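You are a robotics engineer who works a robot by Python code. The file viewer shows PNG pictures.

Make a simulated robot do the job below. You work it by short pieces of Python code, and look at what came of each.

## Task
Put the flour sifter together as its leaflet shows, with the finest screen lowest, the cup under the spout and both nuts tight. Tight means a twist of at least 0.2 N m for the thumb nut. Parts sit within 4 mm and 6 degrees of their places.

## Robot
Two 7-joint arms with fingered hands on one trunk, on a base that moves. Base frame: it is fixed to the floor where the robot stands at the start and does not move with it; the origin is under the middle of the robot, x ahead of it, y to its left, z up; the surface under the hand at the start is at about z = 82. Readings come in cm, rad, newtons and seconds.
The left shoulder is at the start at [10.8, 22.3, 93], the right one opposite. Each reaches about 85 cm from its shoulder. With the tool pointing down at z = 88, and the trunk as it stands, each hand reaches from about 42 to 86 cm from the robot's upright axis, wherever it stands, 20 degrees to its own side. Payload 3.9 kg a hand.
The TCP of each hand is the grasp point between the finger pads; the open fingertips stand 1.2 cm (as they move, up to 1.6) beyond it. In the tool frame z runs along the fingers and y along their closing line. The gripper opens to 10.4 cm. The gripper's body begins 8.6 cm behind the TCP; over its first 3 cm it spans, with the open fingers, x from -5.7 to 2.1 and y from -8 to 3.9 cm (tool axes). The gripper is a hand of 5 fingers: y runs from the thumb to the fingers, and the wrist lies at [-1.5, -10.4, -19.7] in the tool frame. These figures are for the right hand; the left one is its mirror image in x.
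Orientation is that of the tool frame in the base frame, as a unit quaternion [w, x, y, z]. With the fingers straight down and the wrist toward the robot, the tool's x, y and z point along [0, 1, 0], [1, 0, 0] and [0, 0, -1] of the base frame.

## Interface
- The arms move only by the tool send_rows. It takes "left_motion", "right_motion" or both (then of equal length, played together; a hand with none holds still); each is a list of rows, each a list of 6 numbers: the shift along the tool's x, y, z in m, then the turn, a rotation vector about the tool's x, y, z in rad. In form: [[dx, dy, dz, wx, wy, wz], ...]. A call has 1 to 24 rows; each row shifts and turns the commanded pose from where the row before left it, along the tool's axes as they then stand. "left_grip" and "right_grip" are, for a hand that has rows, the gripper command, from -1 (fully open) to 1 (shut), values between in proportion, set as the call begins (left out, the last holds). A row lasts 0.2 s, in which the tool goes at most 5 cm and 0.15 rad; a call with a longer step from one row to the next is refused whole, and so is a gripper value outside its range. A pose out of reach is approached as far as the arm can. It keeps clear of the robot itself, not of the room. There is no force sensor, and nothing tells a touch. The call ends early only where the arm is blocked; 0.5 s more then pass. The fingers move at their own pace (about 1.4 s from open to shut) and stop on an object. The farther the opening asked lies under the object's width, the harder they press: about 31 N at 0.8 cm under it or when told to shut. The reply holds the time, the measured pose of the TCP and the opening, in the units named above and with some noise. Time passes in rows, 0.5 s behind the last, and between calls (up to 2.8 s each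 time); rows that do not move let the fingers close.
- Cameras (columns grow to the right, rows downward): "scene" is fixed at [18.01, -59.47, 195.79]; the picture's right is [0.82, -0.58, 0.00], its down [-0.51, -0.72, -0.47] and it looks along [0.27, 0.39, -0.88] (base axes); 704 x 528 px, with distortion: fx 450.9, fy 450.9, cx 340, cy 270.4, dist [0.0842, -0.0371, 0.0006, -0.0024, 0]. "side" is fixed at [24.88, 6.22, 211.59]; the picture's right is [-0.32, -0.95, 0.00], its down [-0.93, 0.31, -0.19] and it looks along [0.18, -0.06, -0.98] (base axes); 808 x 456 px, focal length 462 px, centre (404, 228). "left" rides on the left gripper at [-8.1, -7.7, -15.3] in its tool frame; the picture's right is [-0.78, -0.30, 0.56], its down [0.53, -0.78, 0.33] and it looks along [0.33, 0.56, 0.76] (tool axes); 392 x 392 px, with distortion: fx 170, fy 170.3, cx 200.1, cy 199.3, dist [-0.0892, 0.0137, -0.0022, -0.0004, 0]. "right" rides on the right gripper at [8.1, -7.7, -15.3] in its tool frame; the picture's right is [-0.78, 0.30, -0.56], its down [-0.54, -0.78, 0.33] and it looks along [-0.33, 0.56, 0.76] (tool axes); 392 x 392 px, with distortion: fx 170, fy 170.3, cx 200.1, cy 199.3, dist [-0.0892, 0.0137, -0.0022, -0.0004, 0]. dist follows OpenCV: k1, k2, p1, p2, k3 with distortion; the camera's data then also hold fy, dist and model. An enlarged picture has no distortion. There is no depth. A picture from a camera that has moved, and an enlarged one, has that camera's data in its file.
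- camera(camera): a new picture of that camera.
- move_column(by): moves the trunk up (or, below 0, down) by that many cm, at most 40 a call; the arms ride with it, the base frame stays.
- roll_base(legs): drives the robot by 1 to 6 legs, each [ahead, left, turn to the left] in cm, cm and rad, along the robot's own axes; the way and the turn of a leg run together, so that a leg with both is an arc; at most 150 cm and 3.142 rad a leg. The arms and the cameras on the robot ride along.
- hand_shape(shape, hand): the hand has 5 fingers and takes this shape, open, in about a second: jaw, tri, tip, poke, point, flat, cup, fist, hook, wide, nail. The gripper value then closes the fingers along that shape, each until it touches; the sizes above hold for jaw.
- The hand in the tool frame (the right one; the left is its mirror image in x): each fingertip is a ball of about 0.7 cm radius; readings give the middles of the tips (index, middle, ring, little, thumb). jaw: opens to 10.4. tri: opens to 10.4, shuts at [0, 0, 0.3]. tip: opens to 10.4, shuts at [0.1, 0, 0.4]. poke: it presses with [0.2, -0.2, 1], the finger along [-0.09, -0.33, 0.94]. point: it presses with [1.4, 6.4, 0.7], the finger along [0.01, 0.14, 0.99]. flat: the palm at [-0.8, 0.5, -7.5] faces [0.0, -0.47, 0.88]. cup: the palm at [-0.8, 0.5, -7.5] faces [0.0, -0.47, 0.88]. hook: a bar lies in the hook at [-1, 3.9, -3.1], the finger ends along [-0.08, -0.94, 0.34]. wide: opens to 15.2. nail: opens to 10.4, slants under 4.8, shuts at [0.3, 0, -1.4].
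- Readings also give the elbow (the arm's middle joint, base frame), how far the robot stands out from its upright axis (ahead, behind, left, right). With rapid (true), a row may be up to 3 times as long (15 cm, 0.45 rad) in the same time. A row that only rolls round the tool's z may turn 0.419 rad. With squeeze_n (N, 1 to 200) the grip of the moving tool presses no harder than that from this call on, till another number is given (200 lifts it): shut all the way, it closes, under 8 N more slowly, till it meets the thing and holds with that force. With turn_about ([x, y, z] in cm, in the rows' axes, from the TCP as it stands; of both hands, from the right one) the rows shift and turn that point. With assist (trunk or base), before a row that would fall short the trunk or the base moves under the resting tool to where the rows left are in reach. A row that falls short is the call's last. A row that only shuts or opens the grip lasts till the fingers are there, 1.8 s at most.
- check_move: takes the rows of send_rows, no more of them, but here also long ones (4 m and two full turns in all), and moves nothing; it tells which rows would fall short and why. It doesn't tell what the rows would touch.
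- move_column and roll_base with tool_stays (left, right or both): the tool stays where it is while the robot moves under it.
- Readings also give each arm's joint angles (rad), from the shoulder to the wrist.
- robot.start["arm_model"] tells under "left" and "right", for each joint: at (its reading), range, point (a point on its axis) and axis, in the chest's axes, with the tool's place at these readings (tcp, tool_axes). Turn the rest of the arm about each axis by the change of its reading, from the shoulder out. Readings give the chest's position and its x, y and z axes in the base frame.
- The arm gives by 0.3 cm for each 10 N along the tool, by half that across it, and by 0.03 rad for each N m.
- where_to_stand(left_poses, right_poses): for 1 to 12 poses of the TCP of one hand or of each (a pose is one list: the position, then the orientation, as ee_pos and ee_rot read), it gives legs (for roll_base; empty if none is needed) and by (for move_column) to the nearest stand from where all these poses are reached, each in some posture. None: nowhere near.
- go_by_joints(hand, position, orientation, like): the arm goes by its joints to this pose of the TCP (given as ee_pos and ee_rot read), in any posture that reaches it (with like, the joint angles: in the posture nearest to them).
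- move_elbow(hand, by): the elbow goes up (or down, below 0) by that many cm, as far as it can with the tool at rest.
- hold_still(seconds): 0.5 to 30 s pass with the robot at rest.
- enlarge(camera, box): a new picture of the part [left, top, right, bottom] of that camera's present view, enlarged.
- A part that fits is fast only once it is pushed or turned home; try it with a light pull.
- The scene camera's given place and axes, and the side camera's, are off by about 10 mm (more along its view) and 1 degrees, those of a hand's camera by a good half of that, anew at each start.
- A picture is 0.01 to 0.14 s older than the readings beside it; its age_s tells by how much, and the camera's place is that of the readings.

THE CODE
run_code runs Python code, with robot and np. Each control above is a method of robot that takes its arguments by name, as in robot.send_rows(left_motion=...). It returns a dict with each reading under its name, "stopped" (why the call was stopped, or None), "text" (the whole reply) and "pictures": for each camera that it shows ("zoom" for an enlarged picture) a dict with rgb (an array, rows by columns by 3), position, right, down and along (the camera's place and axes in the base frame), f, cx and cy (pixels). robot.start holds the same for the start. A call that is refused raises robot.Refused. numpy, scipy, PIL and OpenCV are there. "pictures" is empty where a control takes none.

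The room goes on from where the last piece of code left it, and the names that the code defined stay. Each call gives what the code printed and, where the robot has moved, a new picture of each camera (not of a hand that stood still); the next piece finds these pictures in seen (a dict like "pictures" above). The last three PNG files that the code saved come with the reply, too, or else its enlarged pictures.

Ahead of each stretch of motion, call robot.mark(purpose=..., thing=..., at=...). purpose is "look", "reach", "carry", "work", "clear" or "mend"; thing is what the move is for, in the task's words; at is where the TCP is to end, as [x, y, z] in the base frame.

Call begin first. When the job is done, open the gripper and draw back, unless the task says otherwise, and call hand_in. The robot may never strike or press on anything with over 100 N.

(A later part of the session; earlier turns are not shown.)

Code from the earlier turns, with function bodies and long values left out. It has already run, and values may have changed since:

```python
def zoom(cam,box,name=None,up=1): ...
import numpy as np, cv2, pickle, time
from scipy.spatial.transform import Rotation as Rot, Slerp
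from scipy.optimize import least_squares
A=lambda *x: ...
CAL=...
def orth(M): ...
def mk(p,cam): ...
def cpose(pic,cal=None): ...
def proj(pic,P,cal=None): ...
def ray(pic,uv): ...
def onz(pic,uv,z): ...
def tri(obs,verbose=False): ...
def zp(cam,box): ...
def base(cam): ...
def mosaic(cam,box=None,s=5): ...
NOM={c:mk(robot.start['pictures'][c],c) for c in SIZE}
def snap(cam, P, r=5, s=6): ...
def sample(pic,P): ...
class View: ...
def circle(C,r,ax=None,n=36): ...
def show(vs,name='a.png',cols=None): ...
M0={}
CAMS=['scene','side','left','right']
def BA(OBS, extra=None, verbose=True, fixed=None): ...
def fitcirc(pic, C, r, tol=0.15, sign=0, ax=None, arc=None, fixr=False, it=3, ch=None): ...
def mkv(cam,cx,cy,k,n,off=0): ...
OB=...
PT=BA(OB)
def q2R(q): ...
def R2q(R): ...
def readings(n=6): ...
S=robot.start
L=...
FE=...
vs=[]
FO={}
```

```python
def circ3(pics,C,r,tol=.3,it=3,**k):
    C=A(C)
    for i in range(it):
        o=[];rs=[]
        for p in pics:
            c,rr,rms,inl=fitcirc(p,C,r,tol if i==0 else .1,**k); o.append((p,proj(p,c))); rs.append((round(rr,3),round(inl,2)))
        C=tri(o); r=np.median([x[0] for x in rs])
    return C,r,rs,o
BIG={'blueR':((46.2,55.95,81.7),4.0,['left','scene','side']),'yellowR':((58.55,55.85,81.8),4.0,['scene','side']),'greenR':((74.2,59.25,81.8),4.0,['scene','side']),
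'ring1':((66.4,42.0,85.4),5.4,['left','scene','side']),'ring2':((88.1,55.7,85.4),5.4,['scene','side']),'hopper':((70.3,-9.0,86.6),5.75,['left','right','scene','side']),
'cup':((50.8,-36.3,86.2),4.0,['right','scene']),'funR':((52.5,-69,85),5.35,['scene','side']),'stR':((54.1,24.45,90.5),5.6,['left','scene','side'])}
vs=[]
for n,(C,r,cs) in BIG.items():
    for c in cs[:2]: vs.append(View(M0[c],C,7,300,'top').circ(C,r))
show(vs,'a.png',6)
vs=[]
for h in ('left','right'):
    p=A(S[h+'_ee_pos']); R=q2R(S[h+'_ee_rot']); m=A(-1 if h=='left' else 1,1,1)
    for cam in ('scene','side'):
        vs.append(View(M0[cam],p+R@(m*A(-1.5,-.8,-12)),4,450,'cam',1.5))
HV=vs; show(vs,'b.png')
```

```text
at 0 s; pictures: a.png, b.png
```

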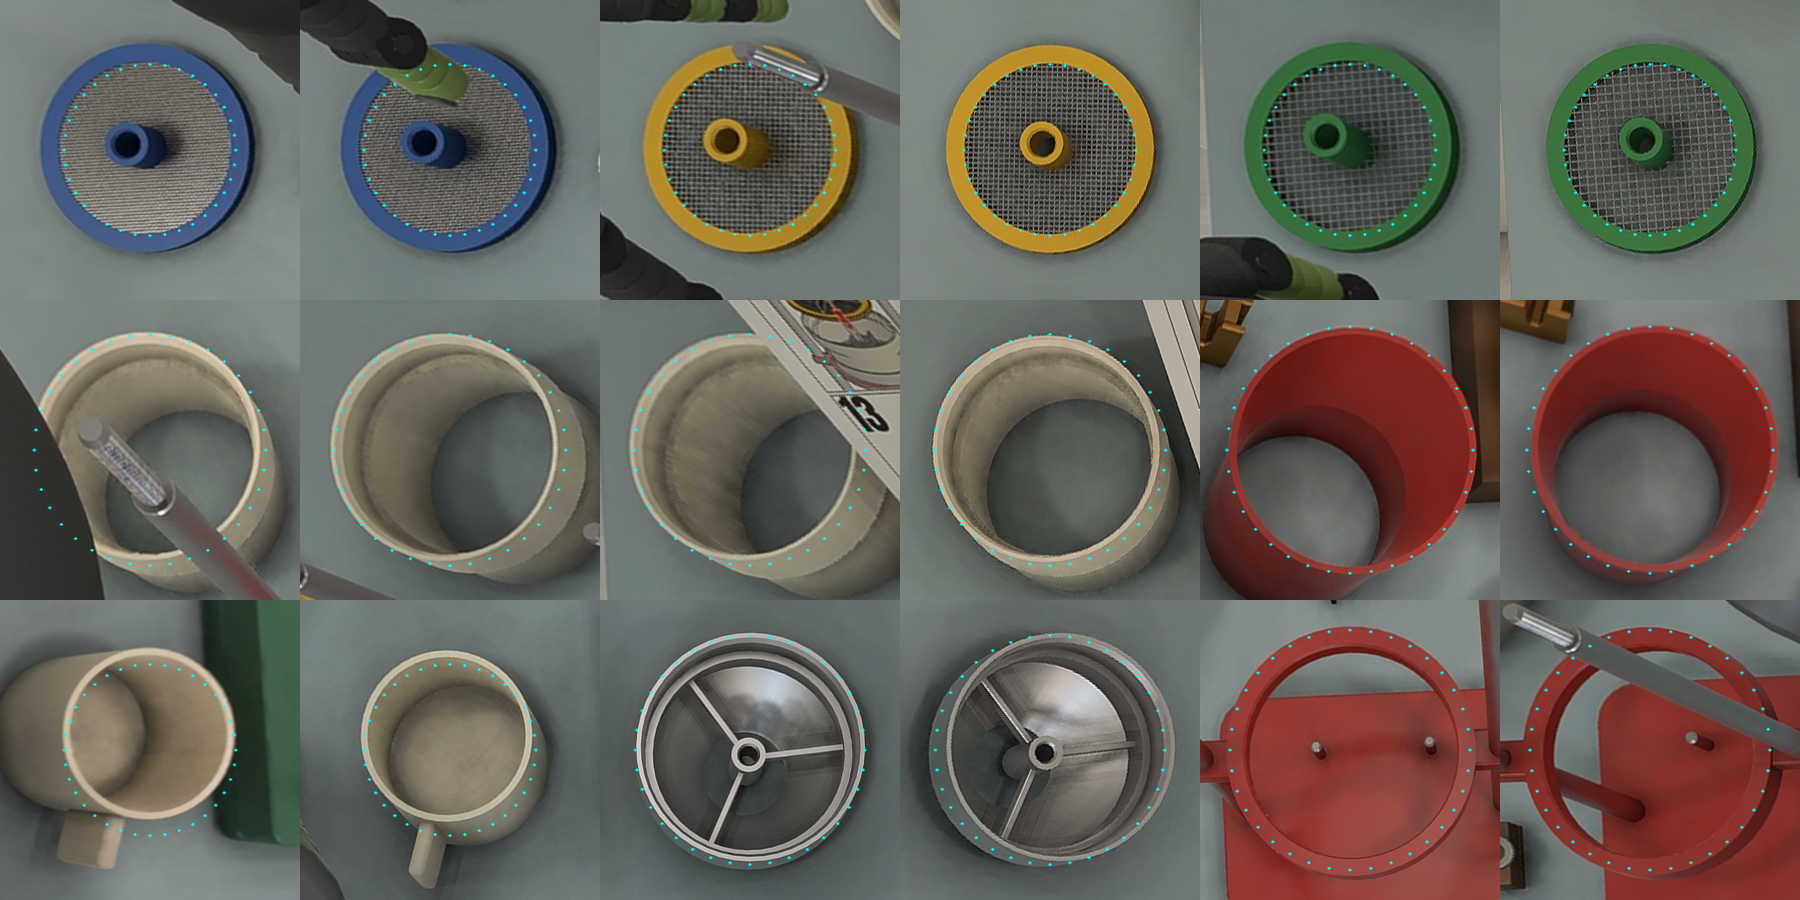

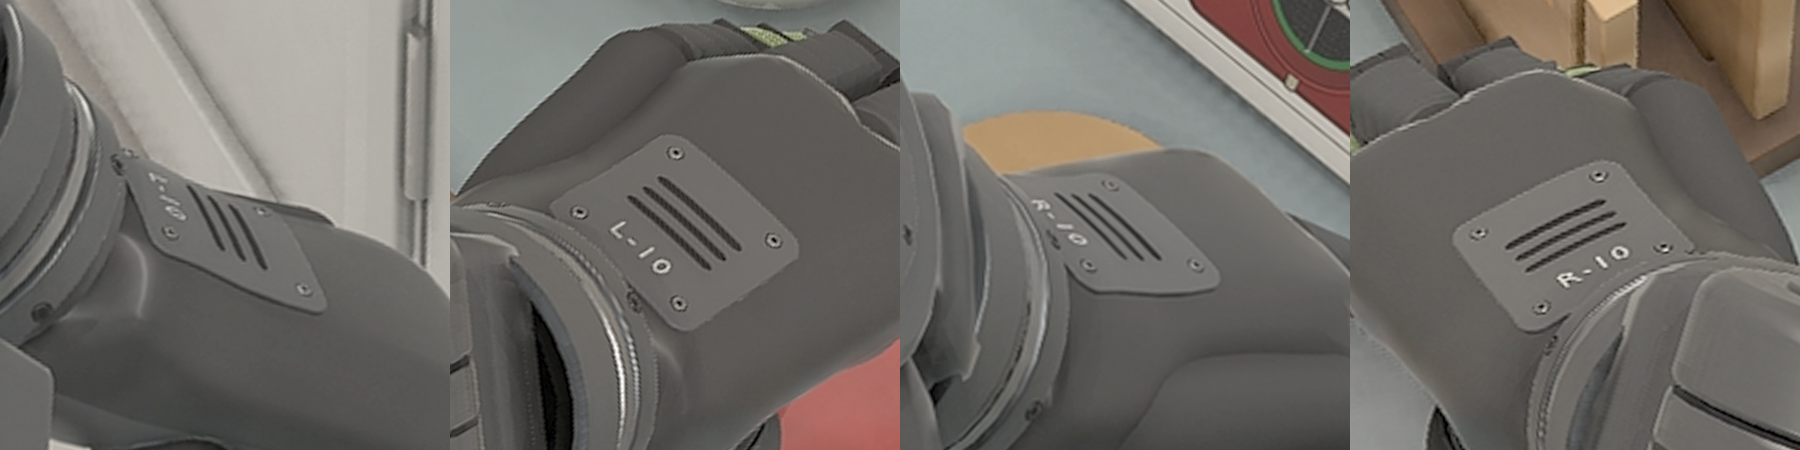

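```python
lib4 = r'''
def mir(h): return A(-1 if h=='left' else 1,1,1)
def BA(OBS,init={},extra=None,verbose=True,only=None):
    # OBS: name -> list of (pic, uv, sigma_cm[, (p,R) frame of the point])
    names=[n for n in OBS if len(OBS[n])>1 or n in init]
    X0=A([init[n] if n in init else tri([(o[0],o[1]) for o in OBS[n]]) for n in names])
    pics=[];idx={};I=[];K=[];UV=[];SG=[];FP=[];FR=[]
    for i,n in enumerate(names):
        for o in OBS[n]:
            pic=o[0]; key=pic.get('key',id(pic))
            if key not in idx: idx[key]=len(pics); pics.append([pic])
            elif not any(pic is q for q in pics[idx[key]]): pics[idx[key]].append(pic)
            I.append(i);K.append(idx[key]);SG.append(o[2]); xy=(A(o[1])-[pic['cx'],pic['cy']])/pic['f']; UV.append([xy[0],xy[1],1])
            fp,fr=o[3] if len(o)>3 else (np.zeros(3),np.eye(3)); FP.append(fp);FR.append(fr)
    I=np.array(I);K=np.array(K);SG=A(SG);FP=A(FP);FR=A(FR);dd=A(UV);dd/=np.linalg.norm(dd,axis=1,keepdims=True)
    e1=np.cross(dd,[0,1,0]); e1/=np.linalg.norm(e1,axis=1,keepdims=True); e2=np.cross(dd,e1)
    P0=A([p[0]['p0'] for p in pics]);R0=A([p[0]['R0'] for p in pics]);CI=np.array([CAMS.index(p[0]['cam']) for p in pics])
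    hand=np.nonzero(CI>1)[0]; nh=len(hand); o0=24+6*nh
    sig=A([[.7,.7,1.2,.012,.012,.02]]*2+[[.4,.4,.6,.007,.007,.012]]*2); sd=A(.04,.04,.04,.001,.001,.001)
    def un(x): return x[:24].reshape(4,6),x[24:o0].reshape(-1,6),x[o0:].reshape(-1,3)
    def f(x):
        cal,D,X=un(x)
        P=P0+np.einsum('nij,nj->ni',R0,cal[CI,:3]); R=R0@Rot.from_rotvec(cal[:,3:]).as_matrix()[CI]
        if nh: P[hand]+=D[:,:3]; R[hand]=Rot.from_rotvec(D[:,3:]).as_matrix()@R[hand]
        W=FP+np.einsum('nij,nj->ni',FR,X[I]); q=np.einsum('nj,nji->ni',W-P[K],R[K])
        r=[(np.c_[(q*e1).sum(1),(q*e2).sum(1)]/SG[:,None]).ravel(),(cal/sig).ravel(),(D/sd).ravel()]
        if extra: r.append(A(extra(dict(zip(names,X)))))
        return np.concatenate(r)
    x0=np.concatenate([CAL[c] for c in CAMS]+[np.zeros(6*nh),X0.ravel()])
    sol=least_squares(f,x0,loss='soft_l1',f_scale=2.0,x_scale='jac',max_nfev=40)
    cal,D,X=un(sol.x)
    for i,c in enumerate(CAMS): CAL[c]=cal[i].copy()
    for k,d in zip(hand,D):
        for p in pics[k]: p['dd']=d.copy()
    PT=dict(zip(names,X))
    if verbose:
        C=np.linalg.pinv(sol.jac.T@sol.jac); sg=np.sqrt(np.diag(C)); E=np.linalg.norm(sol.fun[:2*len(I)].reshape(-1,2),axis=1)*SG
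        for i,c in enumerate(CAMS): print(c,np.round(CAL[c][:3],2),np.round(CAL[c][3:]*1000,1),'+-',np.round(sg[6*i:6*i+3],2),np.round(sg[6*i+3:6*i+6]*1000,1))
        print('rms',np.sqrt(np.mean(E**2)).round(3),'dd',np.round(D[:,:3].std(0),3) if nh else '',np.round(D[:,3:].std(0)*1000,2) if nh else '')
        for j,n in enumerate(names):
            if n.startswith('_') or (only is not None and n not in only and E[I==j].max()<.08): continue
            print(n,np.round(PT[n],2),'sd',np.round(sg[o0+3*j:o0+3*j+3],2),'miss',np.round(E[I==j],2))
    return PT
'''
open('lib4.py','w').write(lib4); exec(lib4)
OB2={}
bad={('blue','side'),('postR','scene'),('postL','scene'),('gp1','side'),('cap','scene'),('crank','side')}
for (n,c),(C,rr,rms,inl) in FO.items():
    s=.015 if inl>.85 else .03
    if n.startswith('pad'): s=.04
    if (n,c) in bad: s=.08
    OB2.setdefault(n,[]).append((M0[c],proj(M0[c],C),s))
BIG={'blueR':((46.25,55.95,81.9),4.0,['left','scene','side']),'yellowR':((58.6,55.85,81.9),4.0,['scene','side']),'greenR':((74.25,59.25,81.9),4.0,['scene','side']),
'ring1':((66.45,42.15,85.4),5.35,['left','scene','side']),'ring2':((88.1,55.8,85.4),5.35,['scene','side']),'hopper':((70.4,-9.15,86.6),5.75,['left','right','scene','side']),
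'cup':((51.45,-36.25,86.25),4.0,['right','scene']),'funR':((52.5,-69,85.5),5.35,['scene','side']),'stR':((54.15,24.45,90.5),4.55,['left','scene','side'])}
for n,(C,r,cs) in BIG.items():
    C,r,rs,o=circ3([M0[c] for c in cs],C,r,.14); print(n,C,r,rs)
    if n[-1]=='R' and n[:3] not in('fun','stR'): OB2[n]=[(p,uv,.015) for p,uv in o]
    if n=='cup': OB2[n]=[(p,uv,.03) for p,uv in o]
for n in ['lfBR','lfBL','lid','tc']: OB2[n]=[(p,uv,.1) for p,uv,s in OB[n]]
# leaflet print
sift=cv2.SIFT_create(3000)
def leaf(C,ex,ey,h,cams,tag,keep=25):
    V={c:View(M0[c],C,h,1500,(ex,ey)) for c in cams}
    KD={c:sift.detectAndCompute(cv2.cvtColor(V[c].raw,cv2.COLOR_RGB2GRAY),None) for c in cams}
    ref=cams[0]; tr={}
    for c in cams[1:]:
        m=[a for a,b in cv2.BFMatcher().knnMatch(KD[ref][1],KD[c][1],k=2) if a.distance<.75*b.distance]
        p=A([KD[ref][0][a.queryIdx].pt for a in m]); q=A([KD[c][0][a.trainIdx].pt for a in m])
        H,ok=cv2.findHomography(p,q,cv2.RANSAC,1.5); ok=ok.ravel()>0; print(tag,c,ok.sum()); tr[c]=(H,p[ok])
    return V,tr
br=PT['lfBR']; bl=PT['lfBL']; ex=(br-bl)/np.linalg.norm(br-bl)
tl=tri([(NOM['side'],(142,78.7)),(NOM['scene'],(340.3,13.5))],True); ey=bl-tl; ey-=ex*(ey@ex); ey/=np.linalg.norm(ey); print(ex,ey)
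V,tr=leaf((br+bl)/2-ey*15,ex,ey,23,['side','scene','left','right'],'f')
k=0
for u in (250,600,950,1300):
    for v in (500,820,1150):
        o=[V['side'].obs((u,v))+(.012,)]
        for c,(H,p) in tr.items():
            if (np.linalg.norm(p-[u,v],axis=1)<170).sum()>=5:
                w=H@[u-.5,v-.5,1]; o.append(V[c].obs(w[:2]/w[2]+.5)+(.02,))
        if len(o)>1: OB2['_lf%d'%k]=o; k+=1
FRM={h:(A(S[h+'_ee_pos']),q2R(S[h+'_ee_rot'])*mir(h)) for h in('left','right')}
SC=[('left',{'s1':(304,289),'s2':(264,212),'s3':(170,232),'s4':(129,154)}),('left',{'s1':(773,240),'s2':(676,152),'s3':(679,303),'s4':(579,212)}),
('right',{'s2':(1196,264),'s1':(1111,185),'s4':(1089,264)}),('right',{'s1':(1479,233),'s2':(1598,176),'s3':(1541,307),'s4':(1664,247)})]
for i,(h,d) in enumerate(SC):
    for n,(u,v) in d.items(): OB2.setdefault(n,[]).append(HV[i].obs((u-450*i,v))+(.05,FRM[h]))
init={n:A(-1.5,-.8,-12) for n in('s1','s2','s3','s4')}
def level(X):
    r=[]
    for g,s in ((['blue','yellow','green'],.015),(['blueR','yellowR','greenR'],.015),(['barM','barR','barL'],.015),(['padA','padB','padC'],.015),(['nut1','nut2'],.015),(['postR','postL'],.015),(['washR','washL'],.015),(['bh1','bh2'],.015),(['lfBR','lfBL'],.03)):
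        r+=[(X[n][2]-X[g[0]][2])/s for n in g[1:]]
    for n in('blue','yellow','green'): r+=list((X[n]-X[n+'R'])[:2]/.01)
    return r
PT=BA(OB2,init,level)
```

```text
blueR [46.265 55.956 81.909] 3.954 [(np.float64(3.969), 0.75), (np.float64(3.954), 0.5), (np.float64(3.925), 0.5)]
yellowR [58.572 55.792 81.973] 3.9795 [(np.float64(3.979), 0.82), (np.float64(3.98), 1.0)]
greenR [74.335 59.283 81.882] 3.9545 [(np.float64(3.976), 0.72), (np.float64(3.933), 0.42)]
ring1 [66.393 42.009 85.689] 5.279 [(np.float64(5.275), 0.72), (np.float64(5.283), 0.95), (np.float64(5.279), 0.93)]
ring2 [88.066 55.778 85.643] 5.2725 [(np.float64(5.269), 0.8), (np.float64(5.276), 0.94)]
hopper [70.4   -9.227 86.492] 5.7755 [(np.float64(5.769), 0.97), (np.float64(5.763), 0.98), (np.float64(5.783), 1.0), (np.float64(5.782), 0.7)]
cup [ 51.504 -36.168  86.25 ] 3.996 [(np.float64(4.0), 1.0), (np.float64(3.992), 1.0)]
funR [ 52.406 -68.969  85.864] 5.2855 [(np.float64(5.286), 1.0), (np.float64(5.285), 1.0)]
stR [53.957 24.349 90.101] 4.901 [(np.float64(4.901), 0.65), (np.float64(4.921), 0.42), (np.float64(4.893), 0.54)]
tri [ 97.712  48.108 108.261] miss [0.074 0.074]
[ 0.044 -0.999  0.001] [-0.49  -0.022 -0.872]
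f scene 295
f left 270
f right 110
scene [1.33 0.54 0.45] [-2.8 -1.4 22.7] +- [0.27 0.33 0.69] [1.7 1.7 2. ]
side [0.11 0.24 0.47] [-4.5  0.8 -7.2] +- [0.18 0.29 0.64] [1.5 1.8 2.2]
left [ 0.09  0.13 -0.29] [ -1.1   7.8 -21.8] +- [0.19 0.24 0.38] [2.  2.2 2. ]
right [-0.06 -0.26 -0.41] [8.7 6.1 9.7] +- [0.19 0.23 0.4 ] [2.4 2.  2.2]
rms 0.022 dd [0.001 0.001 0.001] [0.08 0.13 0.03]
blue [46.14 55.89 82.87] sd [0.37 0.37 0.58] miss [0.   0.01 0.04]
yellow [58.5  55.85 82.88] sd [0.43 0.34 0.58] miss [0.01 0.01]
green [74.24 59.37 82.86] sd [0.52 0.34 0.58] miss [0.01 0.01]
barM [40.32 31.57 82.42] sd [0.33 0.2  0.56] miss [0.   0.01 0.  ]
barR [40.48 24.58 82.42] sd [0.33 0.15 0.56] miss [0.   0.   0.01]
barL [40.16 38.56 82.41] sd [0.34 0.25 0.57] miss [0.   0.01]
padA [70.33 27.2  83.69] sd [0.44 0.12 0.56] miss [0.   0.01 0.01]
padB [64.94  7.82 83.69] sd [0.38 0.07 0.56] miss [0.04 0.03 0.02]
padC [ 93.1  -15.74  83.69] sd [0.5  0.28 0.56] miss [0.01 0.01 0.01 0.  ]
postR [ 54.39  17.33 106.03] sd [0.35 0.07 0.44] miss [0.   0.06 0.  ]
postL [ 53.67  31.31 106.03] sd [0.36 0.18 0.44] miss [0.01 0.1 ]
shaft [55.4  10.16 99.29] sd [0.35 0.04 0.47] miss [0.01 0.   0.  ]
nut1 [44.44 -7.69 82.97] sd [0.32 0.12 0.55] miss [0.01 0.   0.  ]
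nut2 [ 82.49 -50.39  82.97] sd [0.39 0.52 0.55] miss [0.01 0.  ]
funnel [ 52.98 -69.15  84.69] sd [0.32 0.59 0.54] miss [0. 0.]
crank [ 67.11 -63.67  83.2 ] sd [0.34 0.58 0.57] miss [0.   0.05]
washR [51.63 38.44 82.62] sd [0.37 0.23 0.57] miss [0. 0.]
washL [51.37 42.43 82.62] sd [0.38 0.26 0.57] miss [0. 0.]
knob [ 62.35 -34.52  84.68] sd [0.34 0.35 0.54] miss [0. 0.]
bh1 [ 77.37 -73.14  83.28] sd [0.35 0.67 0.55] miss [0. 0.]
bh2 [ 86.51 -84.6   83.28] sd [0.38 0.78 0.55] miss [0. 0.]
gp1 [ 58.31 -57.26  98.03] sd [0.32 0.51 0.49] miss [0.  0.1]
cap [47.01 -0.99 83.09] sd [0.32 0.08 0.55] miss [0.01 0.01 0.   0.09]
blueR [46.14 55.88 81.87] sd [0.37 0.37 0.58] miss [0.02 0.01 0.01]
yellowR [58.5  55.85 81.87] sd [0.43 0.34 0.58] miss [0.01 0.01]
greenR [74.24 59.37 81.87] sd [0.52 0.34 0.58] miss [0.01 0.03]
cup [ 51.84 -36.32  86.29] sd [0.32 0.34 0.53] miss [0. 0.]
lfBR [84.98  5.97 82.  ] sd [0.5  0.13 0.59] miss [0.03 0.03 0.02 0.05]
lfBL [82.86 47.9  82.  ] sd [0.55 0.26 0.59] miss [0.04 0.03]
lid [76.87 13.97 84.28] sd [0.48 0.09 0.61] miss [0.04 0.04 0.01]
tc [35.64 64.01 81.37] sd [0.36 0.5  0.65] miss [0.05 0.05]
s1 [ -0.14   0.3  -11.25] sd [0.15 0.33 0.38] miss [0.03 0.01 0.02 0.02]
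s2 [ -2.54   0.31 -11.23] sd [0.17 0.33 0.38] miss [0.02 0.01 0.   0.02]
s3 [ -0.1   -2.18 -13.16] sd [0.15 0.32 0.37] miss [0.01 0.01 0.01]
s4 [ -2.55  -2.17 -13.1 ] sd [0.17 0.33 0.37] miss [0.03 0.01 0.02 0.01]
at 0 s; pictures: none, as the robot has not moved
```

```python
TIP={'index':A(.6,5.85,.32),'middle':A(-1.13,5.9,.43),'ring':A(-2.8,5.95,0),'thumb':A(0.02,-5.9,.2)}
LT=[('left','left','index'),('left','left','middle'),('left','left','thumb'),('left','scene','index'),('left','scene','thumb'),('right','right','index'),('right','right','middle'),('right','right','thumb'),('right','scene','middle'),('right','scene','ring')]
TV=[]
for h,cam,n in LT:
    t=FRM[h][0]+FRM[h][1]@TIP[n]; v=View(M0[cam],t,1.5,360,'cam',1.2); v.circ(t,.7,ax=t-cpose(M0[cam])[0],dots=24).mark(t); TV.append(v)
show(TV,'a.png',5)
```

```text
at 0 s; pictures: a.png
```

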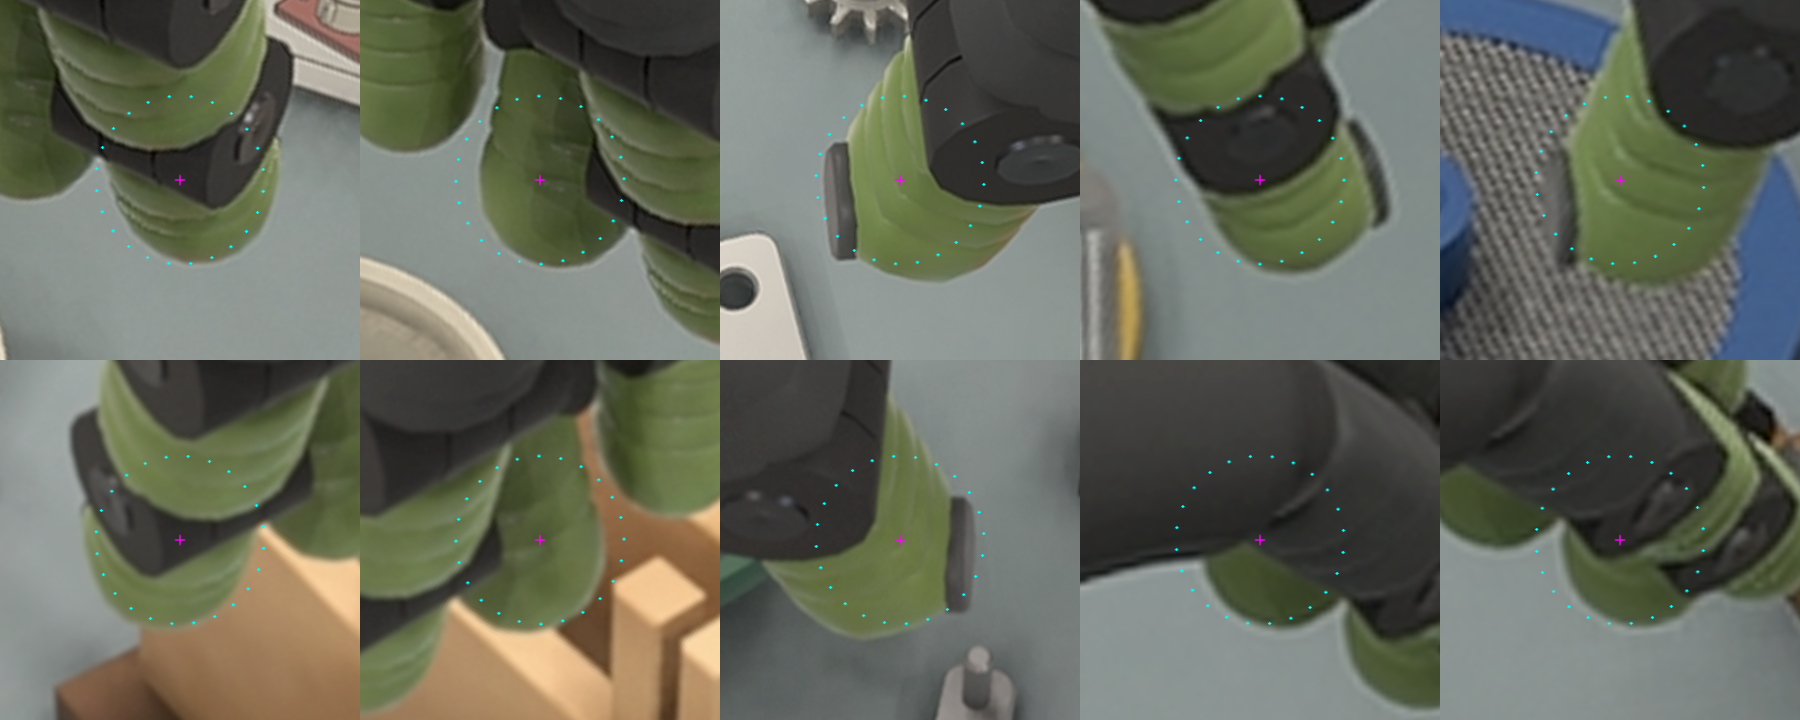

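```python
UVT=[(196,180),(560,186),(935,190),(1295,188),(1650,195),(167,543),(524,551),(862,545),(1278,548),(1640,545)]
for i,((h,cam,n),(u,v)) in enumerate(zip(LT,UVT)):
    OB2.setdefault(n,[]).append(TV[i].obs((u%360,v%360))+(.06 if n!='thumb' else .1,FRM[h])); init[n]=TIP[n]
def extra(X):
    r=level(X)
    for n in TIP: r+=list((X[n]-TIP[n])/.08)
    return r
PT=BA(OB2,init,extra)
pickle.dump(CAL,open('CAL.pkl','wb'))
```

```text
scene [1.13 0.52 0.19] [-3.  -1.5 22.4] +- [0.15 0.17 0.25] [1.4 1.3 0.8]
side [0.18 0.41 0.2 ] [-4.5  0.9 -7.5] +- [0.14 0.17 0.23] [1.5 1.3 1. ]
left [ 0.02  0.24 -0.63] [ -1.2   7.9 -22.1] +- [0.07 0.07 0.09] [1.7 1.8 1.3]
right [ 0.01 -0.16 -0.76] [8.6 6.1 9.2] +- [0.07 0.07 0.09] [1.8 1.8 1.6]
rms 0.023 dd [0.001 0.001 0.001] [0.08 0.13 0.03]
blue [45.87 55.86 83.14] sd [0.09 0.12 0.12] miss [0.   0.01 0.04]
yellow [58.22 55.83 83.15] sd [0.1  0.12 0.12] miss [0.01 0.01]
green [73.95 59.35 83.13] sd [0.13 0.13 0.12] miss [0.01 0.01]
barM [40.05 31.55 82.69] sd [0.08 0.08 0.11] miss [0.   0.01 0.  ]
barR [40.22 24.56 82.69] sd [0.08 0.06 0.11] miss [0.   0.01 0.01]
barL [39.89 38.54 82.69] sd [0.08 0.09 0.11] miss [0.01 0.01]
padA [70.06 27.2  83.96] sd [0.1  0.07 0.11] miss [0.   0.01 0.01]
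padB [64.68  7.83 83.96] sd [0.08 0.05 0.11] miss [0.04 0.03 0.02]
padC [ 92.83 -15.72  83.96] sd [0.12 0.09 0.11] miss [0.01 0.01 0.01 0.  ]
postR [ 54.13  17.32 106.29] sd [0.06 0.03 0.1 ] miss [0.   0.06 0.  ]
postL [ 53.4   31.31 106.29] sd [0.08 0.08 0.1 ] miss [0.01 0.1 ]
shaft [55.14 10.16 99.56] sd [0.06 0.03 0.09] miss [0.01 0.   0.  ]
nut1 [44.18 -7.69 83.26] sd [0.07 0.05 0.11] miss [0.01 0.   0.  ]
nut2 [ 82.23 -50.36  83.26] sd [0.09 0.15 0.11] miss [0.01 0.  ]
funnel [ 52.74 -69.12  84.98] sd [0.09 0.17 0.15] miss [0. 0.]
crank [ 66.87 -63.64  83.49] sd [0.11 0.17 0.21] miss [0.   0.05]
washR [51.36 38.43 82.89] sd [0.08 0.09 0.12] miss [0. 0.]
washL [51.1  42.42 82.89] sd [0.09 0.1  0.12] miss [0. 0.]
knob [ 62.1  -34.5   84.97] sd [0.07 0.1  0.12] miss [0. 0.]
bh1 [ 77.12 -73.1   83.57] sd [0.1  0.2  0.14] miss [0. 0.]
bh2 [ 86.26 -84.56  83.57] sd [0.11 0.24 0.15] miss [0. 0.]
gp1 [ 58.07 -57.23  98.31] sd [0.1  0.15 0.18] miss [0.  0.1]
cap [46.75 -0.99 83.37] sd [0.07 0.04 0.12] miss [0.01 0.01 0.01 0.09]
blueR [45.87 55.86 82.14] sd [0.09 0.12 0.13] miss [0.02 0.01 0.01]
yellowR [58.22 55.83 82.14] sd [0.1  0.12 0.13] miss [0.01 0.01]
greenR [73.95 59.35 82.14] sd [0.13 0.13 0.13] miss [0.01 0.03]
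cup [ 51.59 -36.3   86.58] sd [0.08 0.1  0.13] miss [0. 0.]
lfBR [84.7   5.98 82.28] sd [0.15 0.07 0.18] miss [0.03 0.03 0.02 0.05]
lfBL [82.57 47.88 82.27] sd [0.17 0.15 0.18] miss [0.04 0.03]
lid [76.6  13.97 84.55] sd [0.19 0.08 0.27] miss [0.04 0.04 0.01]
tc [35.37 63.98 81.64] sd [0.12 0.26 0.31] miss [0.05 0.05]
s1 [ -0.13   0.04 -11.52] sd [0.05 0.07 0.09] miss [0.02 0.01 0.02 0.02]
s2 [ -2.53   0.05 -11.49] sd [0.06 0.07 0.09] miss [0.01 0.01 0.   0.02]
s3 [ -0.09  -2.44 -13.42] sd [0.06 0.07 0.11] miss [0.01 0.01 0.  ]
s4 [ -2.54  -2.43 -13.37] sd [0.06 0.07 0.09] miss [0.04 0.01 0.02 0.01]
index [0.59 5.88 0.31] sd [0.05 0.06 0.07] miss [0.01 0.05 0.03]
middle [-1.11  5.88  0.45] sd [0.05 0.06 0.06] miss [0.03 0.01 0.03]
thumb [ 0.02 -5.87  0.19] sd [0.06 0.06 0.07] miss [0.03 0.03 0.06]
ring [-2.79  5.93  0.01] sd [0.07 0.06 0.07] miss [0.01]
at 0 s; pictures: none, as the robot has not moved
```

```python
ZT=81.75
def vview(pic,C,h,n=450,gain=1.2,ex=None):
    p,_=cpose(pic); d=A(C)-p; d[2]=0; d/=np.linalg.norm(d)
    v=View(pic,C,h,n,(np.cross(d,A(0,0,1)) if ex is None else ex,A(0,0,-1)),gain)
    for z in np.arange(np.ceil(C[2]-h),C[2]+h,1):
        y=int((C[2]-z)*v.k+n/2); cv2.line(v.img,(0,y),(12,y),(255,255,0),1); cv2.putText(v.img,'%g'%z,(14,y+4),0,.35,(255,255,0),1)
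    return v
def xy(P,z): return A(P[0],P[1],z)
SC0=(PT['postR']+PT['postL'])/2; UY=PT['postL']-PT['postR']; print(SC0,np.linalg.norm(UY)); UY[2]=0; UY/=np.linalg.norm(UY); UX=np.cross(UY,A(0,0,1)); print(UX,np.degrees(np.arctan2(UX[1],UX[0])))
pl=[M0[c] for c in('left','scene','side')]
print(circ3(pl,xy(SC0,90.9),5.65,.2)[:3])
print(circ3(pl,xy(SC0,90.9),4.9,.2)[:3])
print(circ3(pl[:2],xy(PT['postR'],103.8),.5,.15)[:3])
vs=[View(M0['left'],xy(SC0,82.9),10,600,'top').grid(2),View(M0['scene'],xy(SC0,82.9),10,600,'top').grid(2),View(M0['side'],xy(SC0,82.9),10,600,'top').grid(2)]
vs+=[View(M0['scene'],xy(SC0,88),10,600,'cam',1.2),View(M0['scene'],PT['barM'],9,600,'cam'),View(M0['left'],PT['barM'],9,600,'cam')]
show(vs,'a.png',3)
```

```text
[ 53.769  24.316 106.288] 14.001747301428985
[ 0.999  0.052 -0.   ] 2.991176051545172
(array([53.733, 24.285, 91.052]), np.float64(5.783), [(np.float64(5.783), 0.86), (np.float64(5.777), 0.84), (np.float64(5.784), 0.58)])
(array([53.762, 24.302, 90.949]), np.float64(5.02), [(np.float64(5.03), 0.88), (np.float64(4.906), 0.68), (np.float64(5.02), 0.72)])
(array([ 54.048,  17.275, 103.65 ]), np.float64(0.364), [(np.float64(0.381), 0.56), (np.float64(0.347), 0.51)])
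at 0 s; pictures: a.png
```

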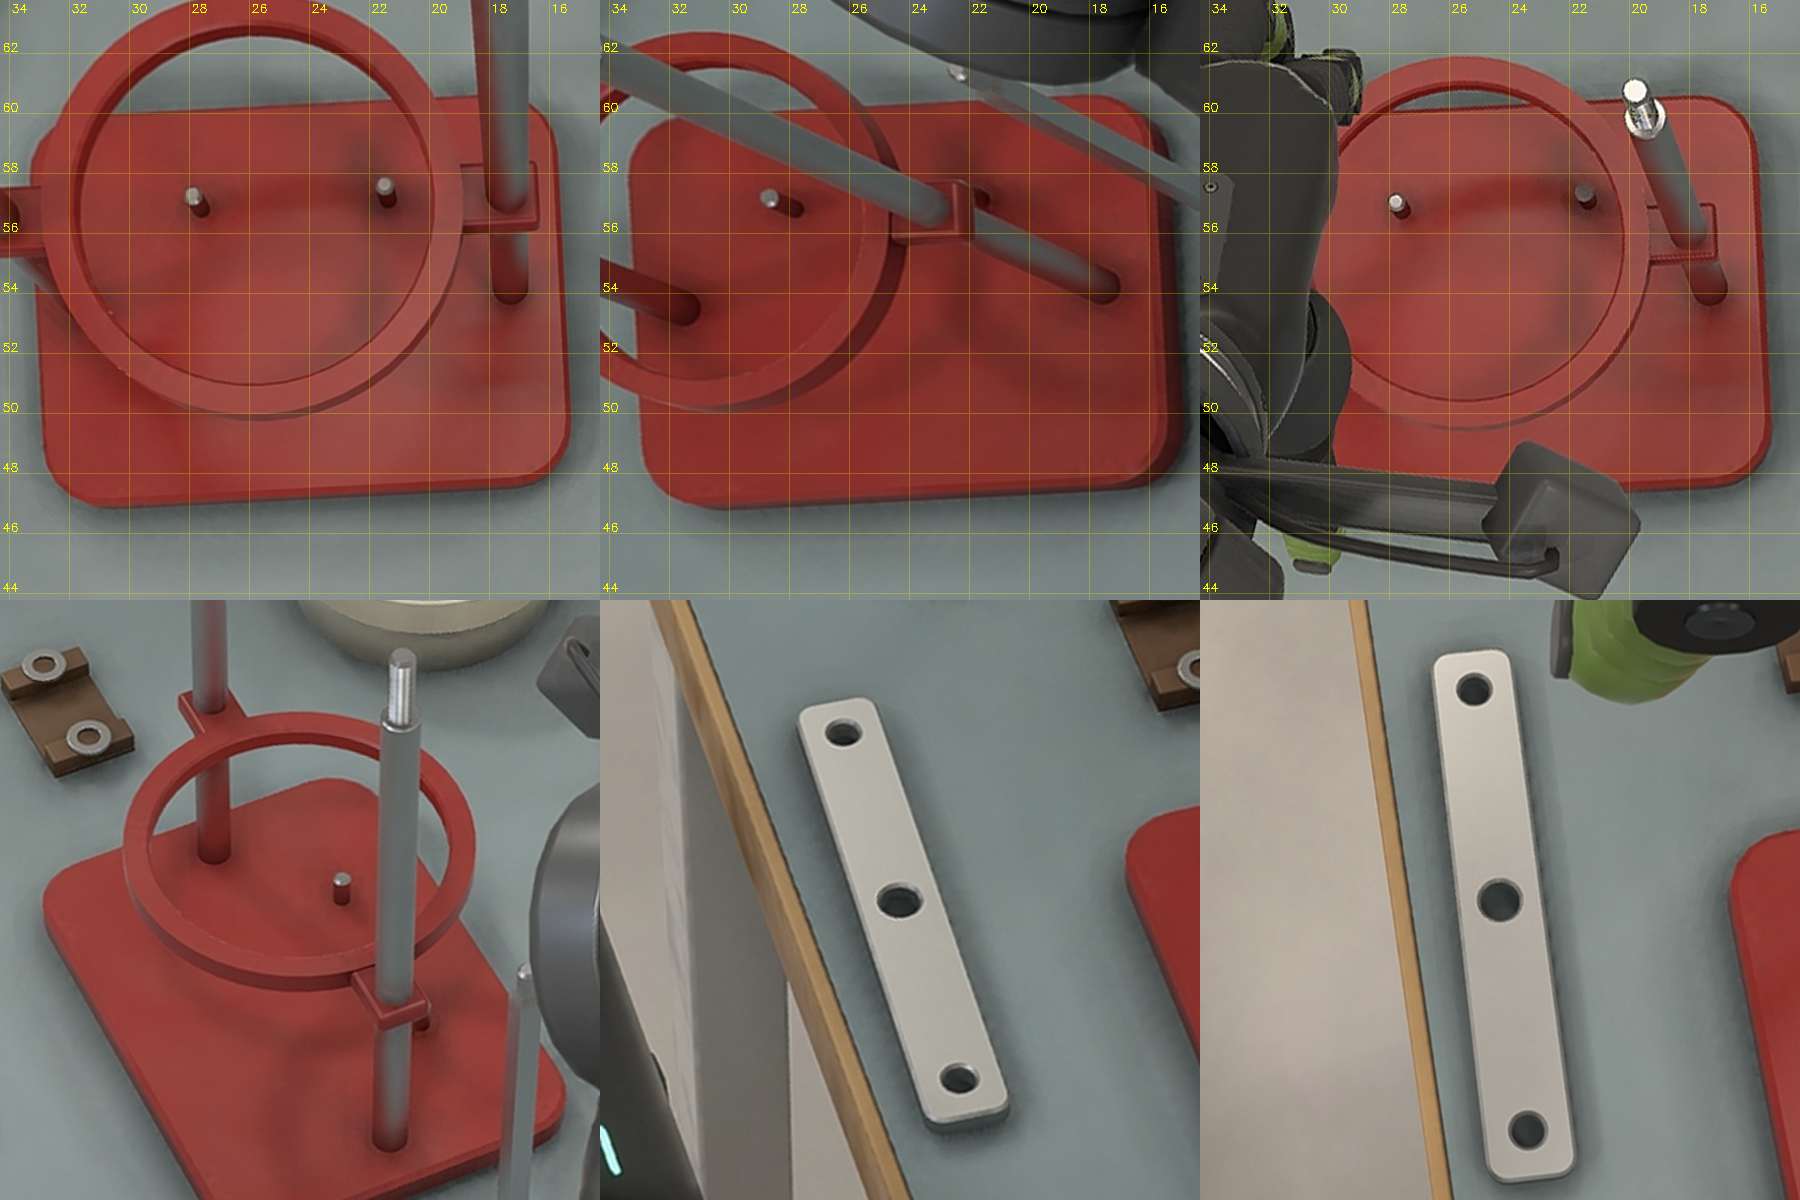

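```python
lib5 = r'''
AM=robot.start['arm_model']
def fk(h,q,chest=None,full=False):
    m=AM[h]; R=np.eye(3); t=np.zeros(3); pts=[];axs=[]
    for i in range(7):
        a=A(m['axis'][i]); a/=np.linalg.norm(a); p=A(m['point'][i]); pts.append(R@p+t); axs.append(R@a)
        Ri=Rot.from_rotvec(a*(q[i]-m['at'][i])).as_matrix(); t=t+R@(p-Ri@p); R=R@Ri
    P=R@A(m['tcp'])+t; T=R@orth(A(m['tool_axes']).T); pts=A(pts); axs=A(axs)
    if chest is not None:
        cp,cR=chest; P=cp+cR@P; T=cR@T; pts=cp+pts@cR.T; axs=axs@cR.T
    return (P,T,pts,axs) if full else (P,T)
def chest_of(r): return A(r['chest position']),orth(A(r['chest axes']).T)
def ik(h,P,R,q0,chest,it=60,margin=.05):
    q=A(q0).copy(); rg=A(AM[h]['range']); lo,hi=rg[:,0]+margin,rg[:,1]-margin; q=q.clip(lo,hi)
    for k in range(it):
        p,T,pts,axs=fk(h,q,chest,True); e=np.r_[(P-p)/30,Rot.from_matrix(R@T.T).as_rotvec()]
        if np.linalg.norm(e)<1e-3: break
        J=np.vstack([np.cross(axs,p-pts).T/30,axs.T]); w=np.ones(7)
        for _ in range(3):
            Jw=J*w; dq=Jw.T@np.linalg.solve(Jw@Jw.T+.002*np.eye(6),e)
            bl=((q+dq<lo)&(q<=lo+1e-9))|((q+dq>hi)&(q>=hi-1e-9))
            if not bl.any(): break
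            w[bl]=0
        dq*=min(1,.3/max(np.abs(dq).max(),1e-9)); q=(q+dq).clip(lo,hi)
    p,T,pts,axs=fk(h,q,chest,True)
    return q,np.linalg.norm(P-p),np.linalg.norm(Rot.from_matrix(R@T.T).as_rotvec()),pts
RD=A([[0,1,0],[1,0,0],[0,0,-1]]).T
def Rz(d): return Rot.from_euler('z',d,degrees=True).as_matrix()
def ori(h,yaw,tilt=0,pitch=0):
    # yaw: heading of tool y (deg); tilt>0: index side up; pitch>0: finger side up
    s=-1 if h=='left' else 1
    return Rz(yaw)@RD@Rot.from_euler('y',-s*tilt*-1,degrees=True).as_matrix()@Rot.from_euler('x',-pitch,degrees=True).as_matrix()
'''
open('lib5.py','w').write(lib5); exec(lib5)
ch=chest_of(S)
for h in('left','right'): print(fk(h,S[h+'_joint angles'],ch,True)[:3], S[h+'_ee_pos'])
print(ori('right',0,30)); print(ori('left',0,30)); print(ori('right',0,0,20))
cup=PT['cup']
vs=[View(M0['scene'],cup+A(-4.5,1,-1),3.5,600,'cam',1.2),View(M0['right'],cup+A(-4.5,1,-1),3.5,600,'cam',1.2),View(M0['scene'],cup+A(-4,1,-.4),3.5,600,'top').grid(1)]
CV=vs; show(vs,'a.png')
```

```text
(array([ 46.379,  24.86 , 113.158]), array([[-0.001,  1.   ,  0.001],
       [ 1.   ,  0.001, -0.   ],
       [-0.   ,  0.001, -1.   ]]), array([[ 10.73 ,  15.329,  92.986],
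       [ 10.73 ,  22.279,  92.98 ],
       [ 15.644,  29.363,  97.697],
       [ 27.608,  44.594, 110.145],
       [ 30.944,  39.737, 118.07 ],
       [ 35.904,  26.353, 132.875],
       [ 39.221,  26.352, 128.483]])) [46.8, 24.9, 112.77]
(array([ 58.976,  -9.992, 108.204]), array([[-0.001,  1.   ,  0.002],
       [ 1.   ,  0.001, -0.   ],
       [-0.   ,  0.002, -1.   ]]), array([[ 10.732, -15.381,  92.989],
       [ 10.728, -22.331,  92.985],
       [ 18.933, -25.74 ,  97.2  ],
       [ 38.205, -32.006, 108.106],
       [ 42.563, -26.197, 114.812],
       [ 48.491, -11.493, 127.902],
       [ 51.815, -11.497, 123.522]])) [59.41, -9.91, 107.95]
[[ 0.     1.     0.   ]
 [ 0.866  0.     0.5  ]
 [ 0.5    0.    -0.866]]
[[ 0.     1.     0.   ]
 [ 0.866  0.    -0.5  ]
 [-0.5    0.    -0.866]]
[[ 0.     0.94   0.342]
 [ 1.     0.     0.   ]
 [ 0.     0.342 -0.94 ]]
at 0 s; pictures: a.png
```

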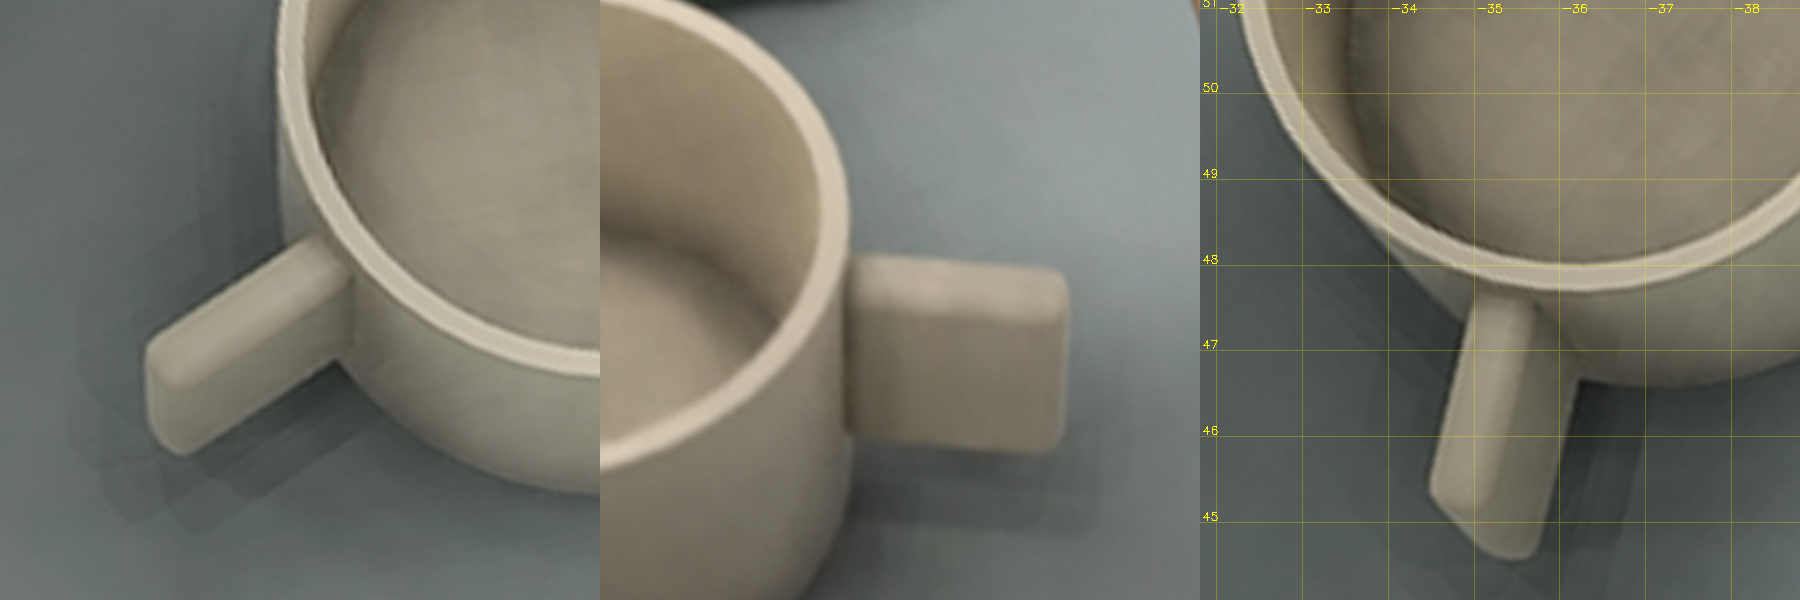

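```python
def boxlines(v,C,R,lo,hi,col=(0,255,255)):
    c=lambda i,j,k:A(C)+R@A((lo,hi)[i][0],(lo,hi)[j][1],(lo,hi)[k][2])
    for k in(0,1): v.line(A([c(0,0,k),c(1,0,k),c(1,1,k),c(0,1,k)]),col,True)
    for i in(0,1):
        for j in(0,1): v.line(A([c(i,j,0),c(i,j,1)]),col)
    return v
vs=[View(M0['scene'],cup+A(-4.5,1,-1),3.5,500,'cam',1.2),View(M0['right'],cup+A(-4.5,1,-1),3.5,500,'cam',1.2)]
for v in vs:
    boxlines(v,xy(cup,ZT),Rz(-12.7),(-6.5,-.4,1.4),(-4,.4,4.2)); v.circ(cup,4).circ(xy(cup,ZT),4)
show(vs,'a.png')
def chest_at(bx,by,hd=0,ch0=chest_of(S)):
    Rb=Rz(np.degrees(hd)); return A(bx,by,0)+Rb@(ch0[0]-A(.59,-.03,0)),Rb@ch0[1]
def test(h,P,R,b,q0=None,tag=''):
    q,ep,er,pts=ik(h,A(P),R,q0 if q0 is not None else S[h+'_joint angles'],chest_at(*b),150)
    print(tag,h,'q',np.round(q,2),'err',round(ep,1),round(er,2),'elbow',np.round(pts[3]),'wrist',np.round(pts[5])); return q
for b in [(0.6,0),(0,-15),(0,20)]:
    print('base',b)
    for tilt in(40,50):
        q=test('right',[46.3,-35.1,84.8],ori('right',-12.7-90,tilt),b,tag='cup pick %d'%tilt)
        q=test('right',[48.4,24,86],ori('right',3-90,tilt),b,q,tag='cup put %d'%tilt)
    q=test('right',[52.7,-69,85],ori('right',-30),b,tag='funnel')
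    q=test('right',[53.8,24.3,92],ori('right',3),b,tag='funnel put')
```

```text
base (0.6, 0)
cup pick 40 right q [ 2.79  1.   -2.27  2.46 -1.9   1.94  0.11] err 0.0 0.0 elbow [ 24. -49. 107.] wrist [ 35. -22.  99.]
cup put 40 right q [ 2.37 -0.35 -1.62  1.43 -1.72  1.96  0.19] err 8.5 0.22 elbow [ 38.  -9. 106.] wrist [ 35.  21. 102.]
cup pick 50 right q [ 2.73  0.95 -2.29  2.46 -2.02  1.96  0.26] err 1.7 0.04 elbow [ 26. -48. 107.] wrist [ 35. -21.  97.]
cup put 50 right q [ 2.37 -0.35 -1.66  1.51 -1.82  1.96  0.29] err 8.8 0.23 elbow [ 38.  -9. 106.] wrist [ 33.  20. 100.]
funnel right q [ 1.9   1.44 -1.13  1.17 -1.88  1.32 -2.94] err 0.0 0.0 elbow [ 17. -55.  94.] wrist [ 43. -65. 105.]
funnel put right q [ 2.36 -0.35 -1.45  1.01 -1.84  1.58 -1.78] err 2.1 0.07 elbow [ 38.  -9. 106.] wrist [ 44.  20. 112.]
base (0, -15)
cup pick 40 right q [ 2.61  0.43 -2.02  2.28 -1.51  1.94  0.52] err 0.0 0.0 elbow [ 34. -49. 112.] wrist [ 35. -22.  99.]
cup put 40 right q [ 2.23 -0.35 -1.56  1.53 -1.92  1.96  0.23] err 20.9 0.35 elbow [ 39. -24. 102.] wrist [ 32.   5. 100.]
cup pick 50 right q [ 2.63  0.35 -2.08  2.35 -1.59  1.94  0.72] err 0.0 0.0 elbow [ 35. -47. 112.] wrist [ 33. -21.  96.]
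cup put 50 right q [ 2.22 -0.35 -1.62  1.56 -2.05  1.96  0.28] err 21.1 0.35 elbow [ 39. -24. 102.] wrist [32.  5. 98.]
funnel right q [ 1.87  1.47 -1.13  1.7  -1.95  1.46 -2.44] err 0.0 0.0 elbow [ 15. -70.  94.] wrist [ 43. -65. 105.]
funnel put right q [ 2.34 -0.35 -1.42  0.92 -1.93  1.45 -1.55] err 15.7 0.42 elbow [ 38. -24. 105.] wrist [ 46.   4. 113.]
base (0, 20)
cup pick 40 right q [ 1.89  1.68 -1.32  2.2  -2.36  1.71 -0.73] err 0.0 0.0 elbow [  8. -35.  94.] wrist [ 35. -22.  99.]
cup put 40 right q [ 2.52 -0.18 -1.8   1.74 -1.51  1.96  0.35] err 0.0 0.0 elbow [ 37.   5. 110.] wrist [ 34.  34. 100.]
cup pick 50 right q [ 1.74  1.77 -1.28  2.29 -2.5   1.56 -0.54] err 0.0 0.0 elbow [  6. -35.  94.] wrist [ 33. -21.  96.]
cup put 50 right q [ 2.54 -0.22 -1.85  1.81 -1.58  1.96  0.52] err 0.0 0.0 elbow [ 36.   7. 111.] wrist [32. 34. 98.]
funnel right q [ 2.92  1.39 -2.52  0.89 -1.69  0.9  -2.95] err 8.3 0.28 elbow [ 15. -34.  98.] wrist [ 39. -52. 102.]
funnel put right q [ 2.15  0.17 -1.24  1.66 -1.96  1.81 -1.82] err 0.0 0.0 elbow [ 42.  -6. 101.] wrist [ 43.  22. 112.]
at 0 s; pictures: a.png
```

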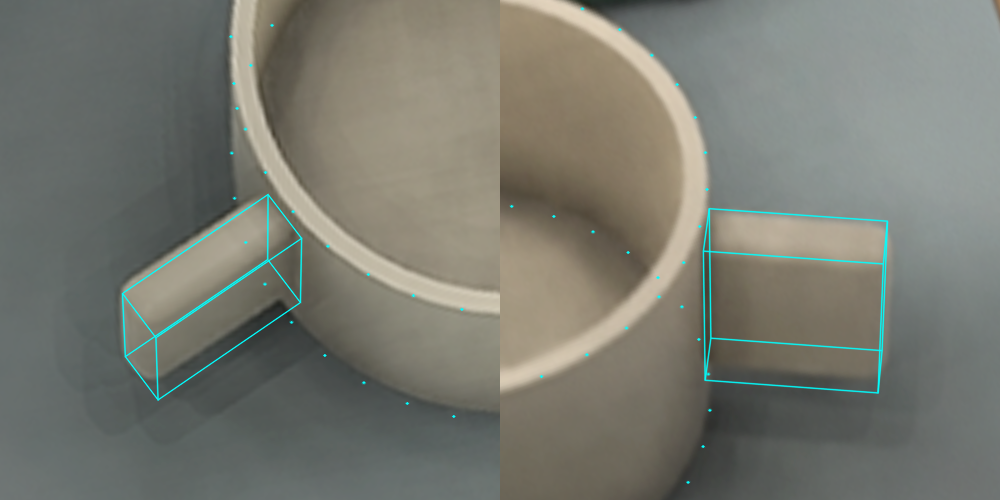

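```python
def pose(P,R): return [float(v) for v in P]+R2q(R)
def wts(**k):
    r=robot.where_to_stand(**k); return r['text']
print(wts(right_poses=[pose([46.3,-35.1,84.8],ori('right',-103,45))]))
print(wts(right_poses=[pose([46.3,-35.1,84.8],ori('right',-103,45)),pose([48.4,24,86],ori('right',-87,45))]))
print(wts(right_poses=[pose([52.7,-69,85],ori('right',-30)),pose([53.8,24.3,92],ori('right',3)),pose([53.8,24.3,110],ori('right',3))]))
print(wts(right_poses=[pose([92.8,-15.7,83.5],ori('right',-40,25))]))
print(wts(left_poses=[pose([87.8,55.8,85.5],ori('left',30,0))]))
def swivels(h,P,R,chest,n=40):
    rng=np.random.default_rng(1); rg=A(AM[h]['range']); out=[]
    for i in range(n):
        q0=A(S[h+'_joint angles'])+rng.normal(0,.7,7)
        q,ep,er,pts=ik(h,A(P),R,q0,chest,60,0.02)
        if ep<.1 and er<.01 and np.sign(q[5])==np.sign(S[h+'_joint angles'][5]): out.append((np.minimum(q-rg[:,0],rg[:,1]-q).min(),q,pts[3]))
    return sorted(out,key=lambda o:-o[0])
for dz in(0,15):
  for h,P,R,b,t in [('right',[46.3,-35.1,84.8],ori('right',-103,45),(0.6,0),'pick'),('right',[48.4,24,86],ori('right',-87,45),(0,25),'put'),('right',[48.4,24,86],ori('right',-87,45),(0,10,.4),'put turned'),('left',[46.3,-35.1,84.8],ori('left',77,45),(0,-55),'pick'),('left',[48.4,24,86],ori('left',93,45),(0,0),'put')]:
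    c=chest_at(*b); c=(c[0]+A(0,0,dz),c[1]); o=swivels(h,P,R,c,15)
    print(dz,t,h,b,[(round(m,2),np.round(q,2),np.round(e)) for m,q,e in o[:1]])
```

```text
legs: []
by: 0.0
legs: [[0.0, 15.0, 0.0]]
by: 10.0
legs: [[15.0, 0.0, 0.0], [0.0, 0.0, 0.262]]
by: 20.0
legs: [[22.5, 0.0, 0.0]]
by: 0.0
legs: [[30.0, 7.5, 0.0]]
by: 10.0
0 pick right (0.6, 0) []
0 put right (0, 25) [(np.float64(0.24), array([ 2.7 , -0.11, -1.96,  1.95, -1.46,  1.77,  0.45]), array([ 34.,   8., 115.]))]
0 put turned right (0, 10, 0.4) [(np.float64(0.23), array([ 2.74, -0.16, -2.14,  1.76, -1.21,  1.78,  0.53]), array([ 36.,   9., 116.]))]
0 pick left (0, -55) []
0 put left (0, 0) [(np.float64(0.1), array([ 2.76,  0.59, -2.19,  2.41,  1.37, -1.8 , -2.8 ]), array([ 30.,  39., 113.]))]
15 pick right (0.6, 0) [(np.float64(0.07), array([ 2.18,  0.95, -2.34,  2.44, -2.42,  1.94,  0.47]), array([ 31., -48., 112.]))]
15 put right (0, 25) [(np.float64(0.18), array([ 2.3 , -0.22, -2.14,  1.92, -1.73,  1.77,  0.72]), array([ 40.,  12., 119.]))]
15 put turned right (0, 10, 0.4) [(np.float64(0.21), array([ 2.29, -0.2 , -2.2 ,  1.74, -1.48,  1.8 ,  0.81]), array([ 43.,  12., 118.]))]
15 pick left (0, -55) []
15 put left (0, 0) [(np.float64(0.1), array([ 2.4 ,  0.38, -2.47,  2.38,  1.05, -1.7 , -2.39]), array([ 38.,  33., 121.]))]
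at 0 s; pictures: scene, side
```

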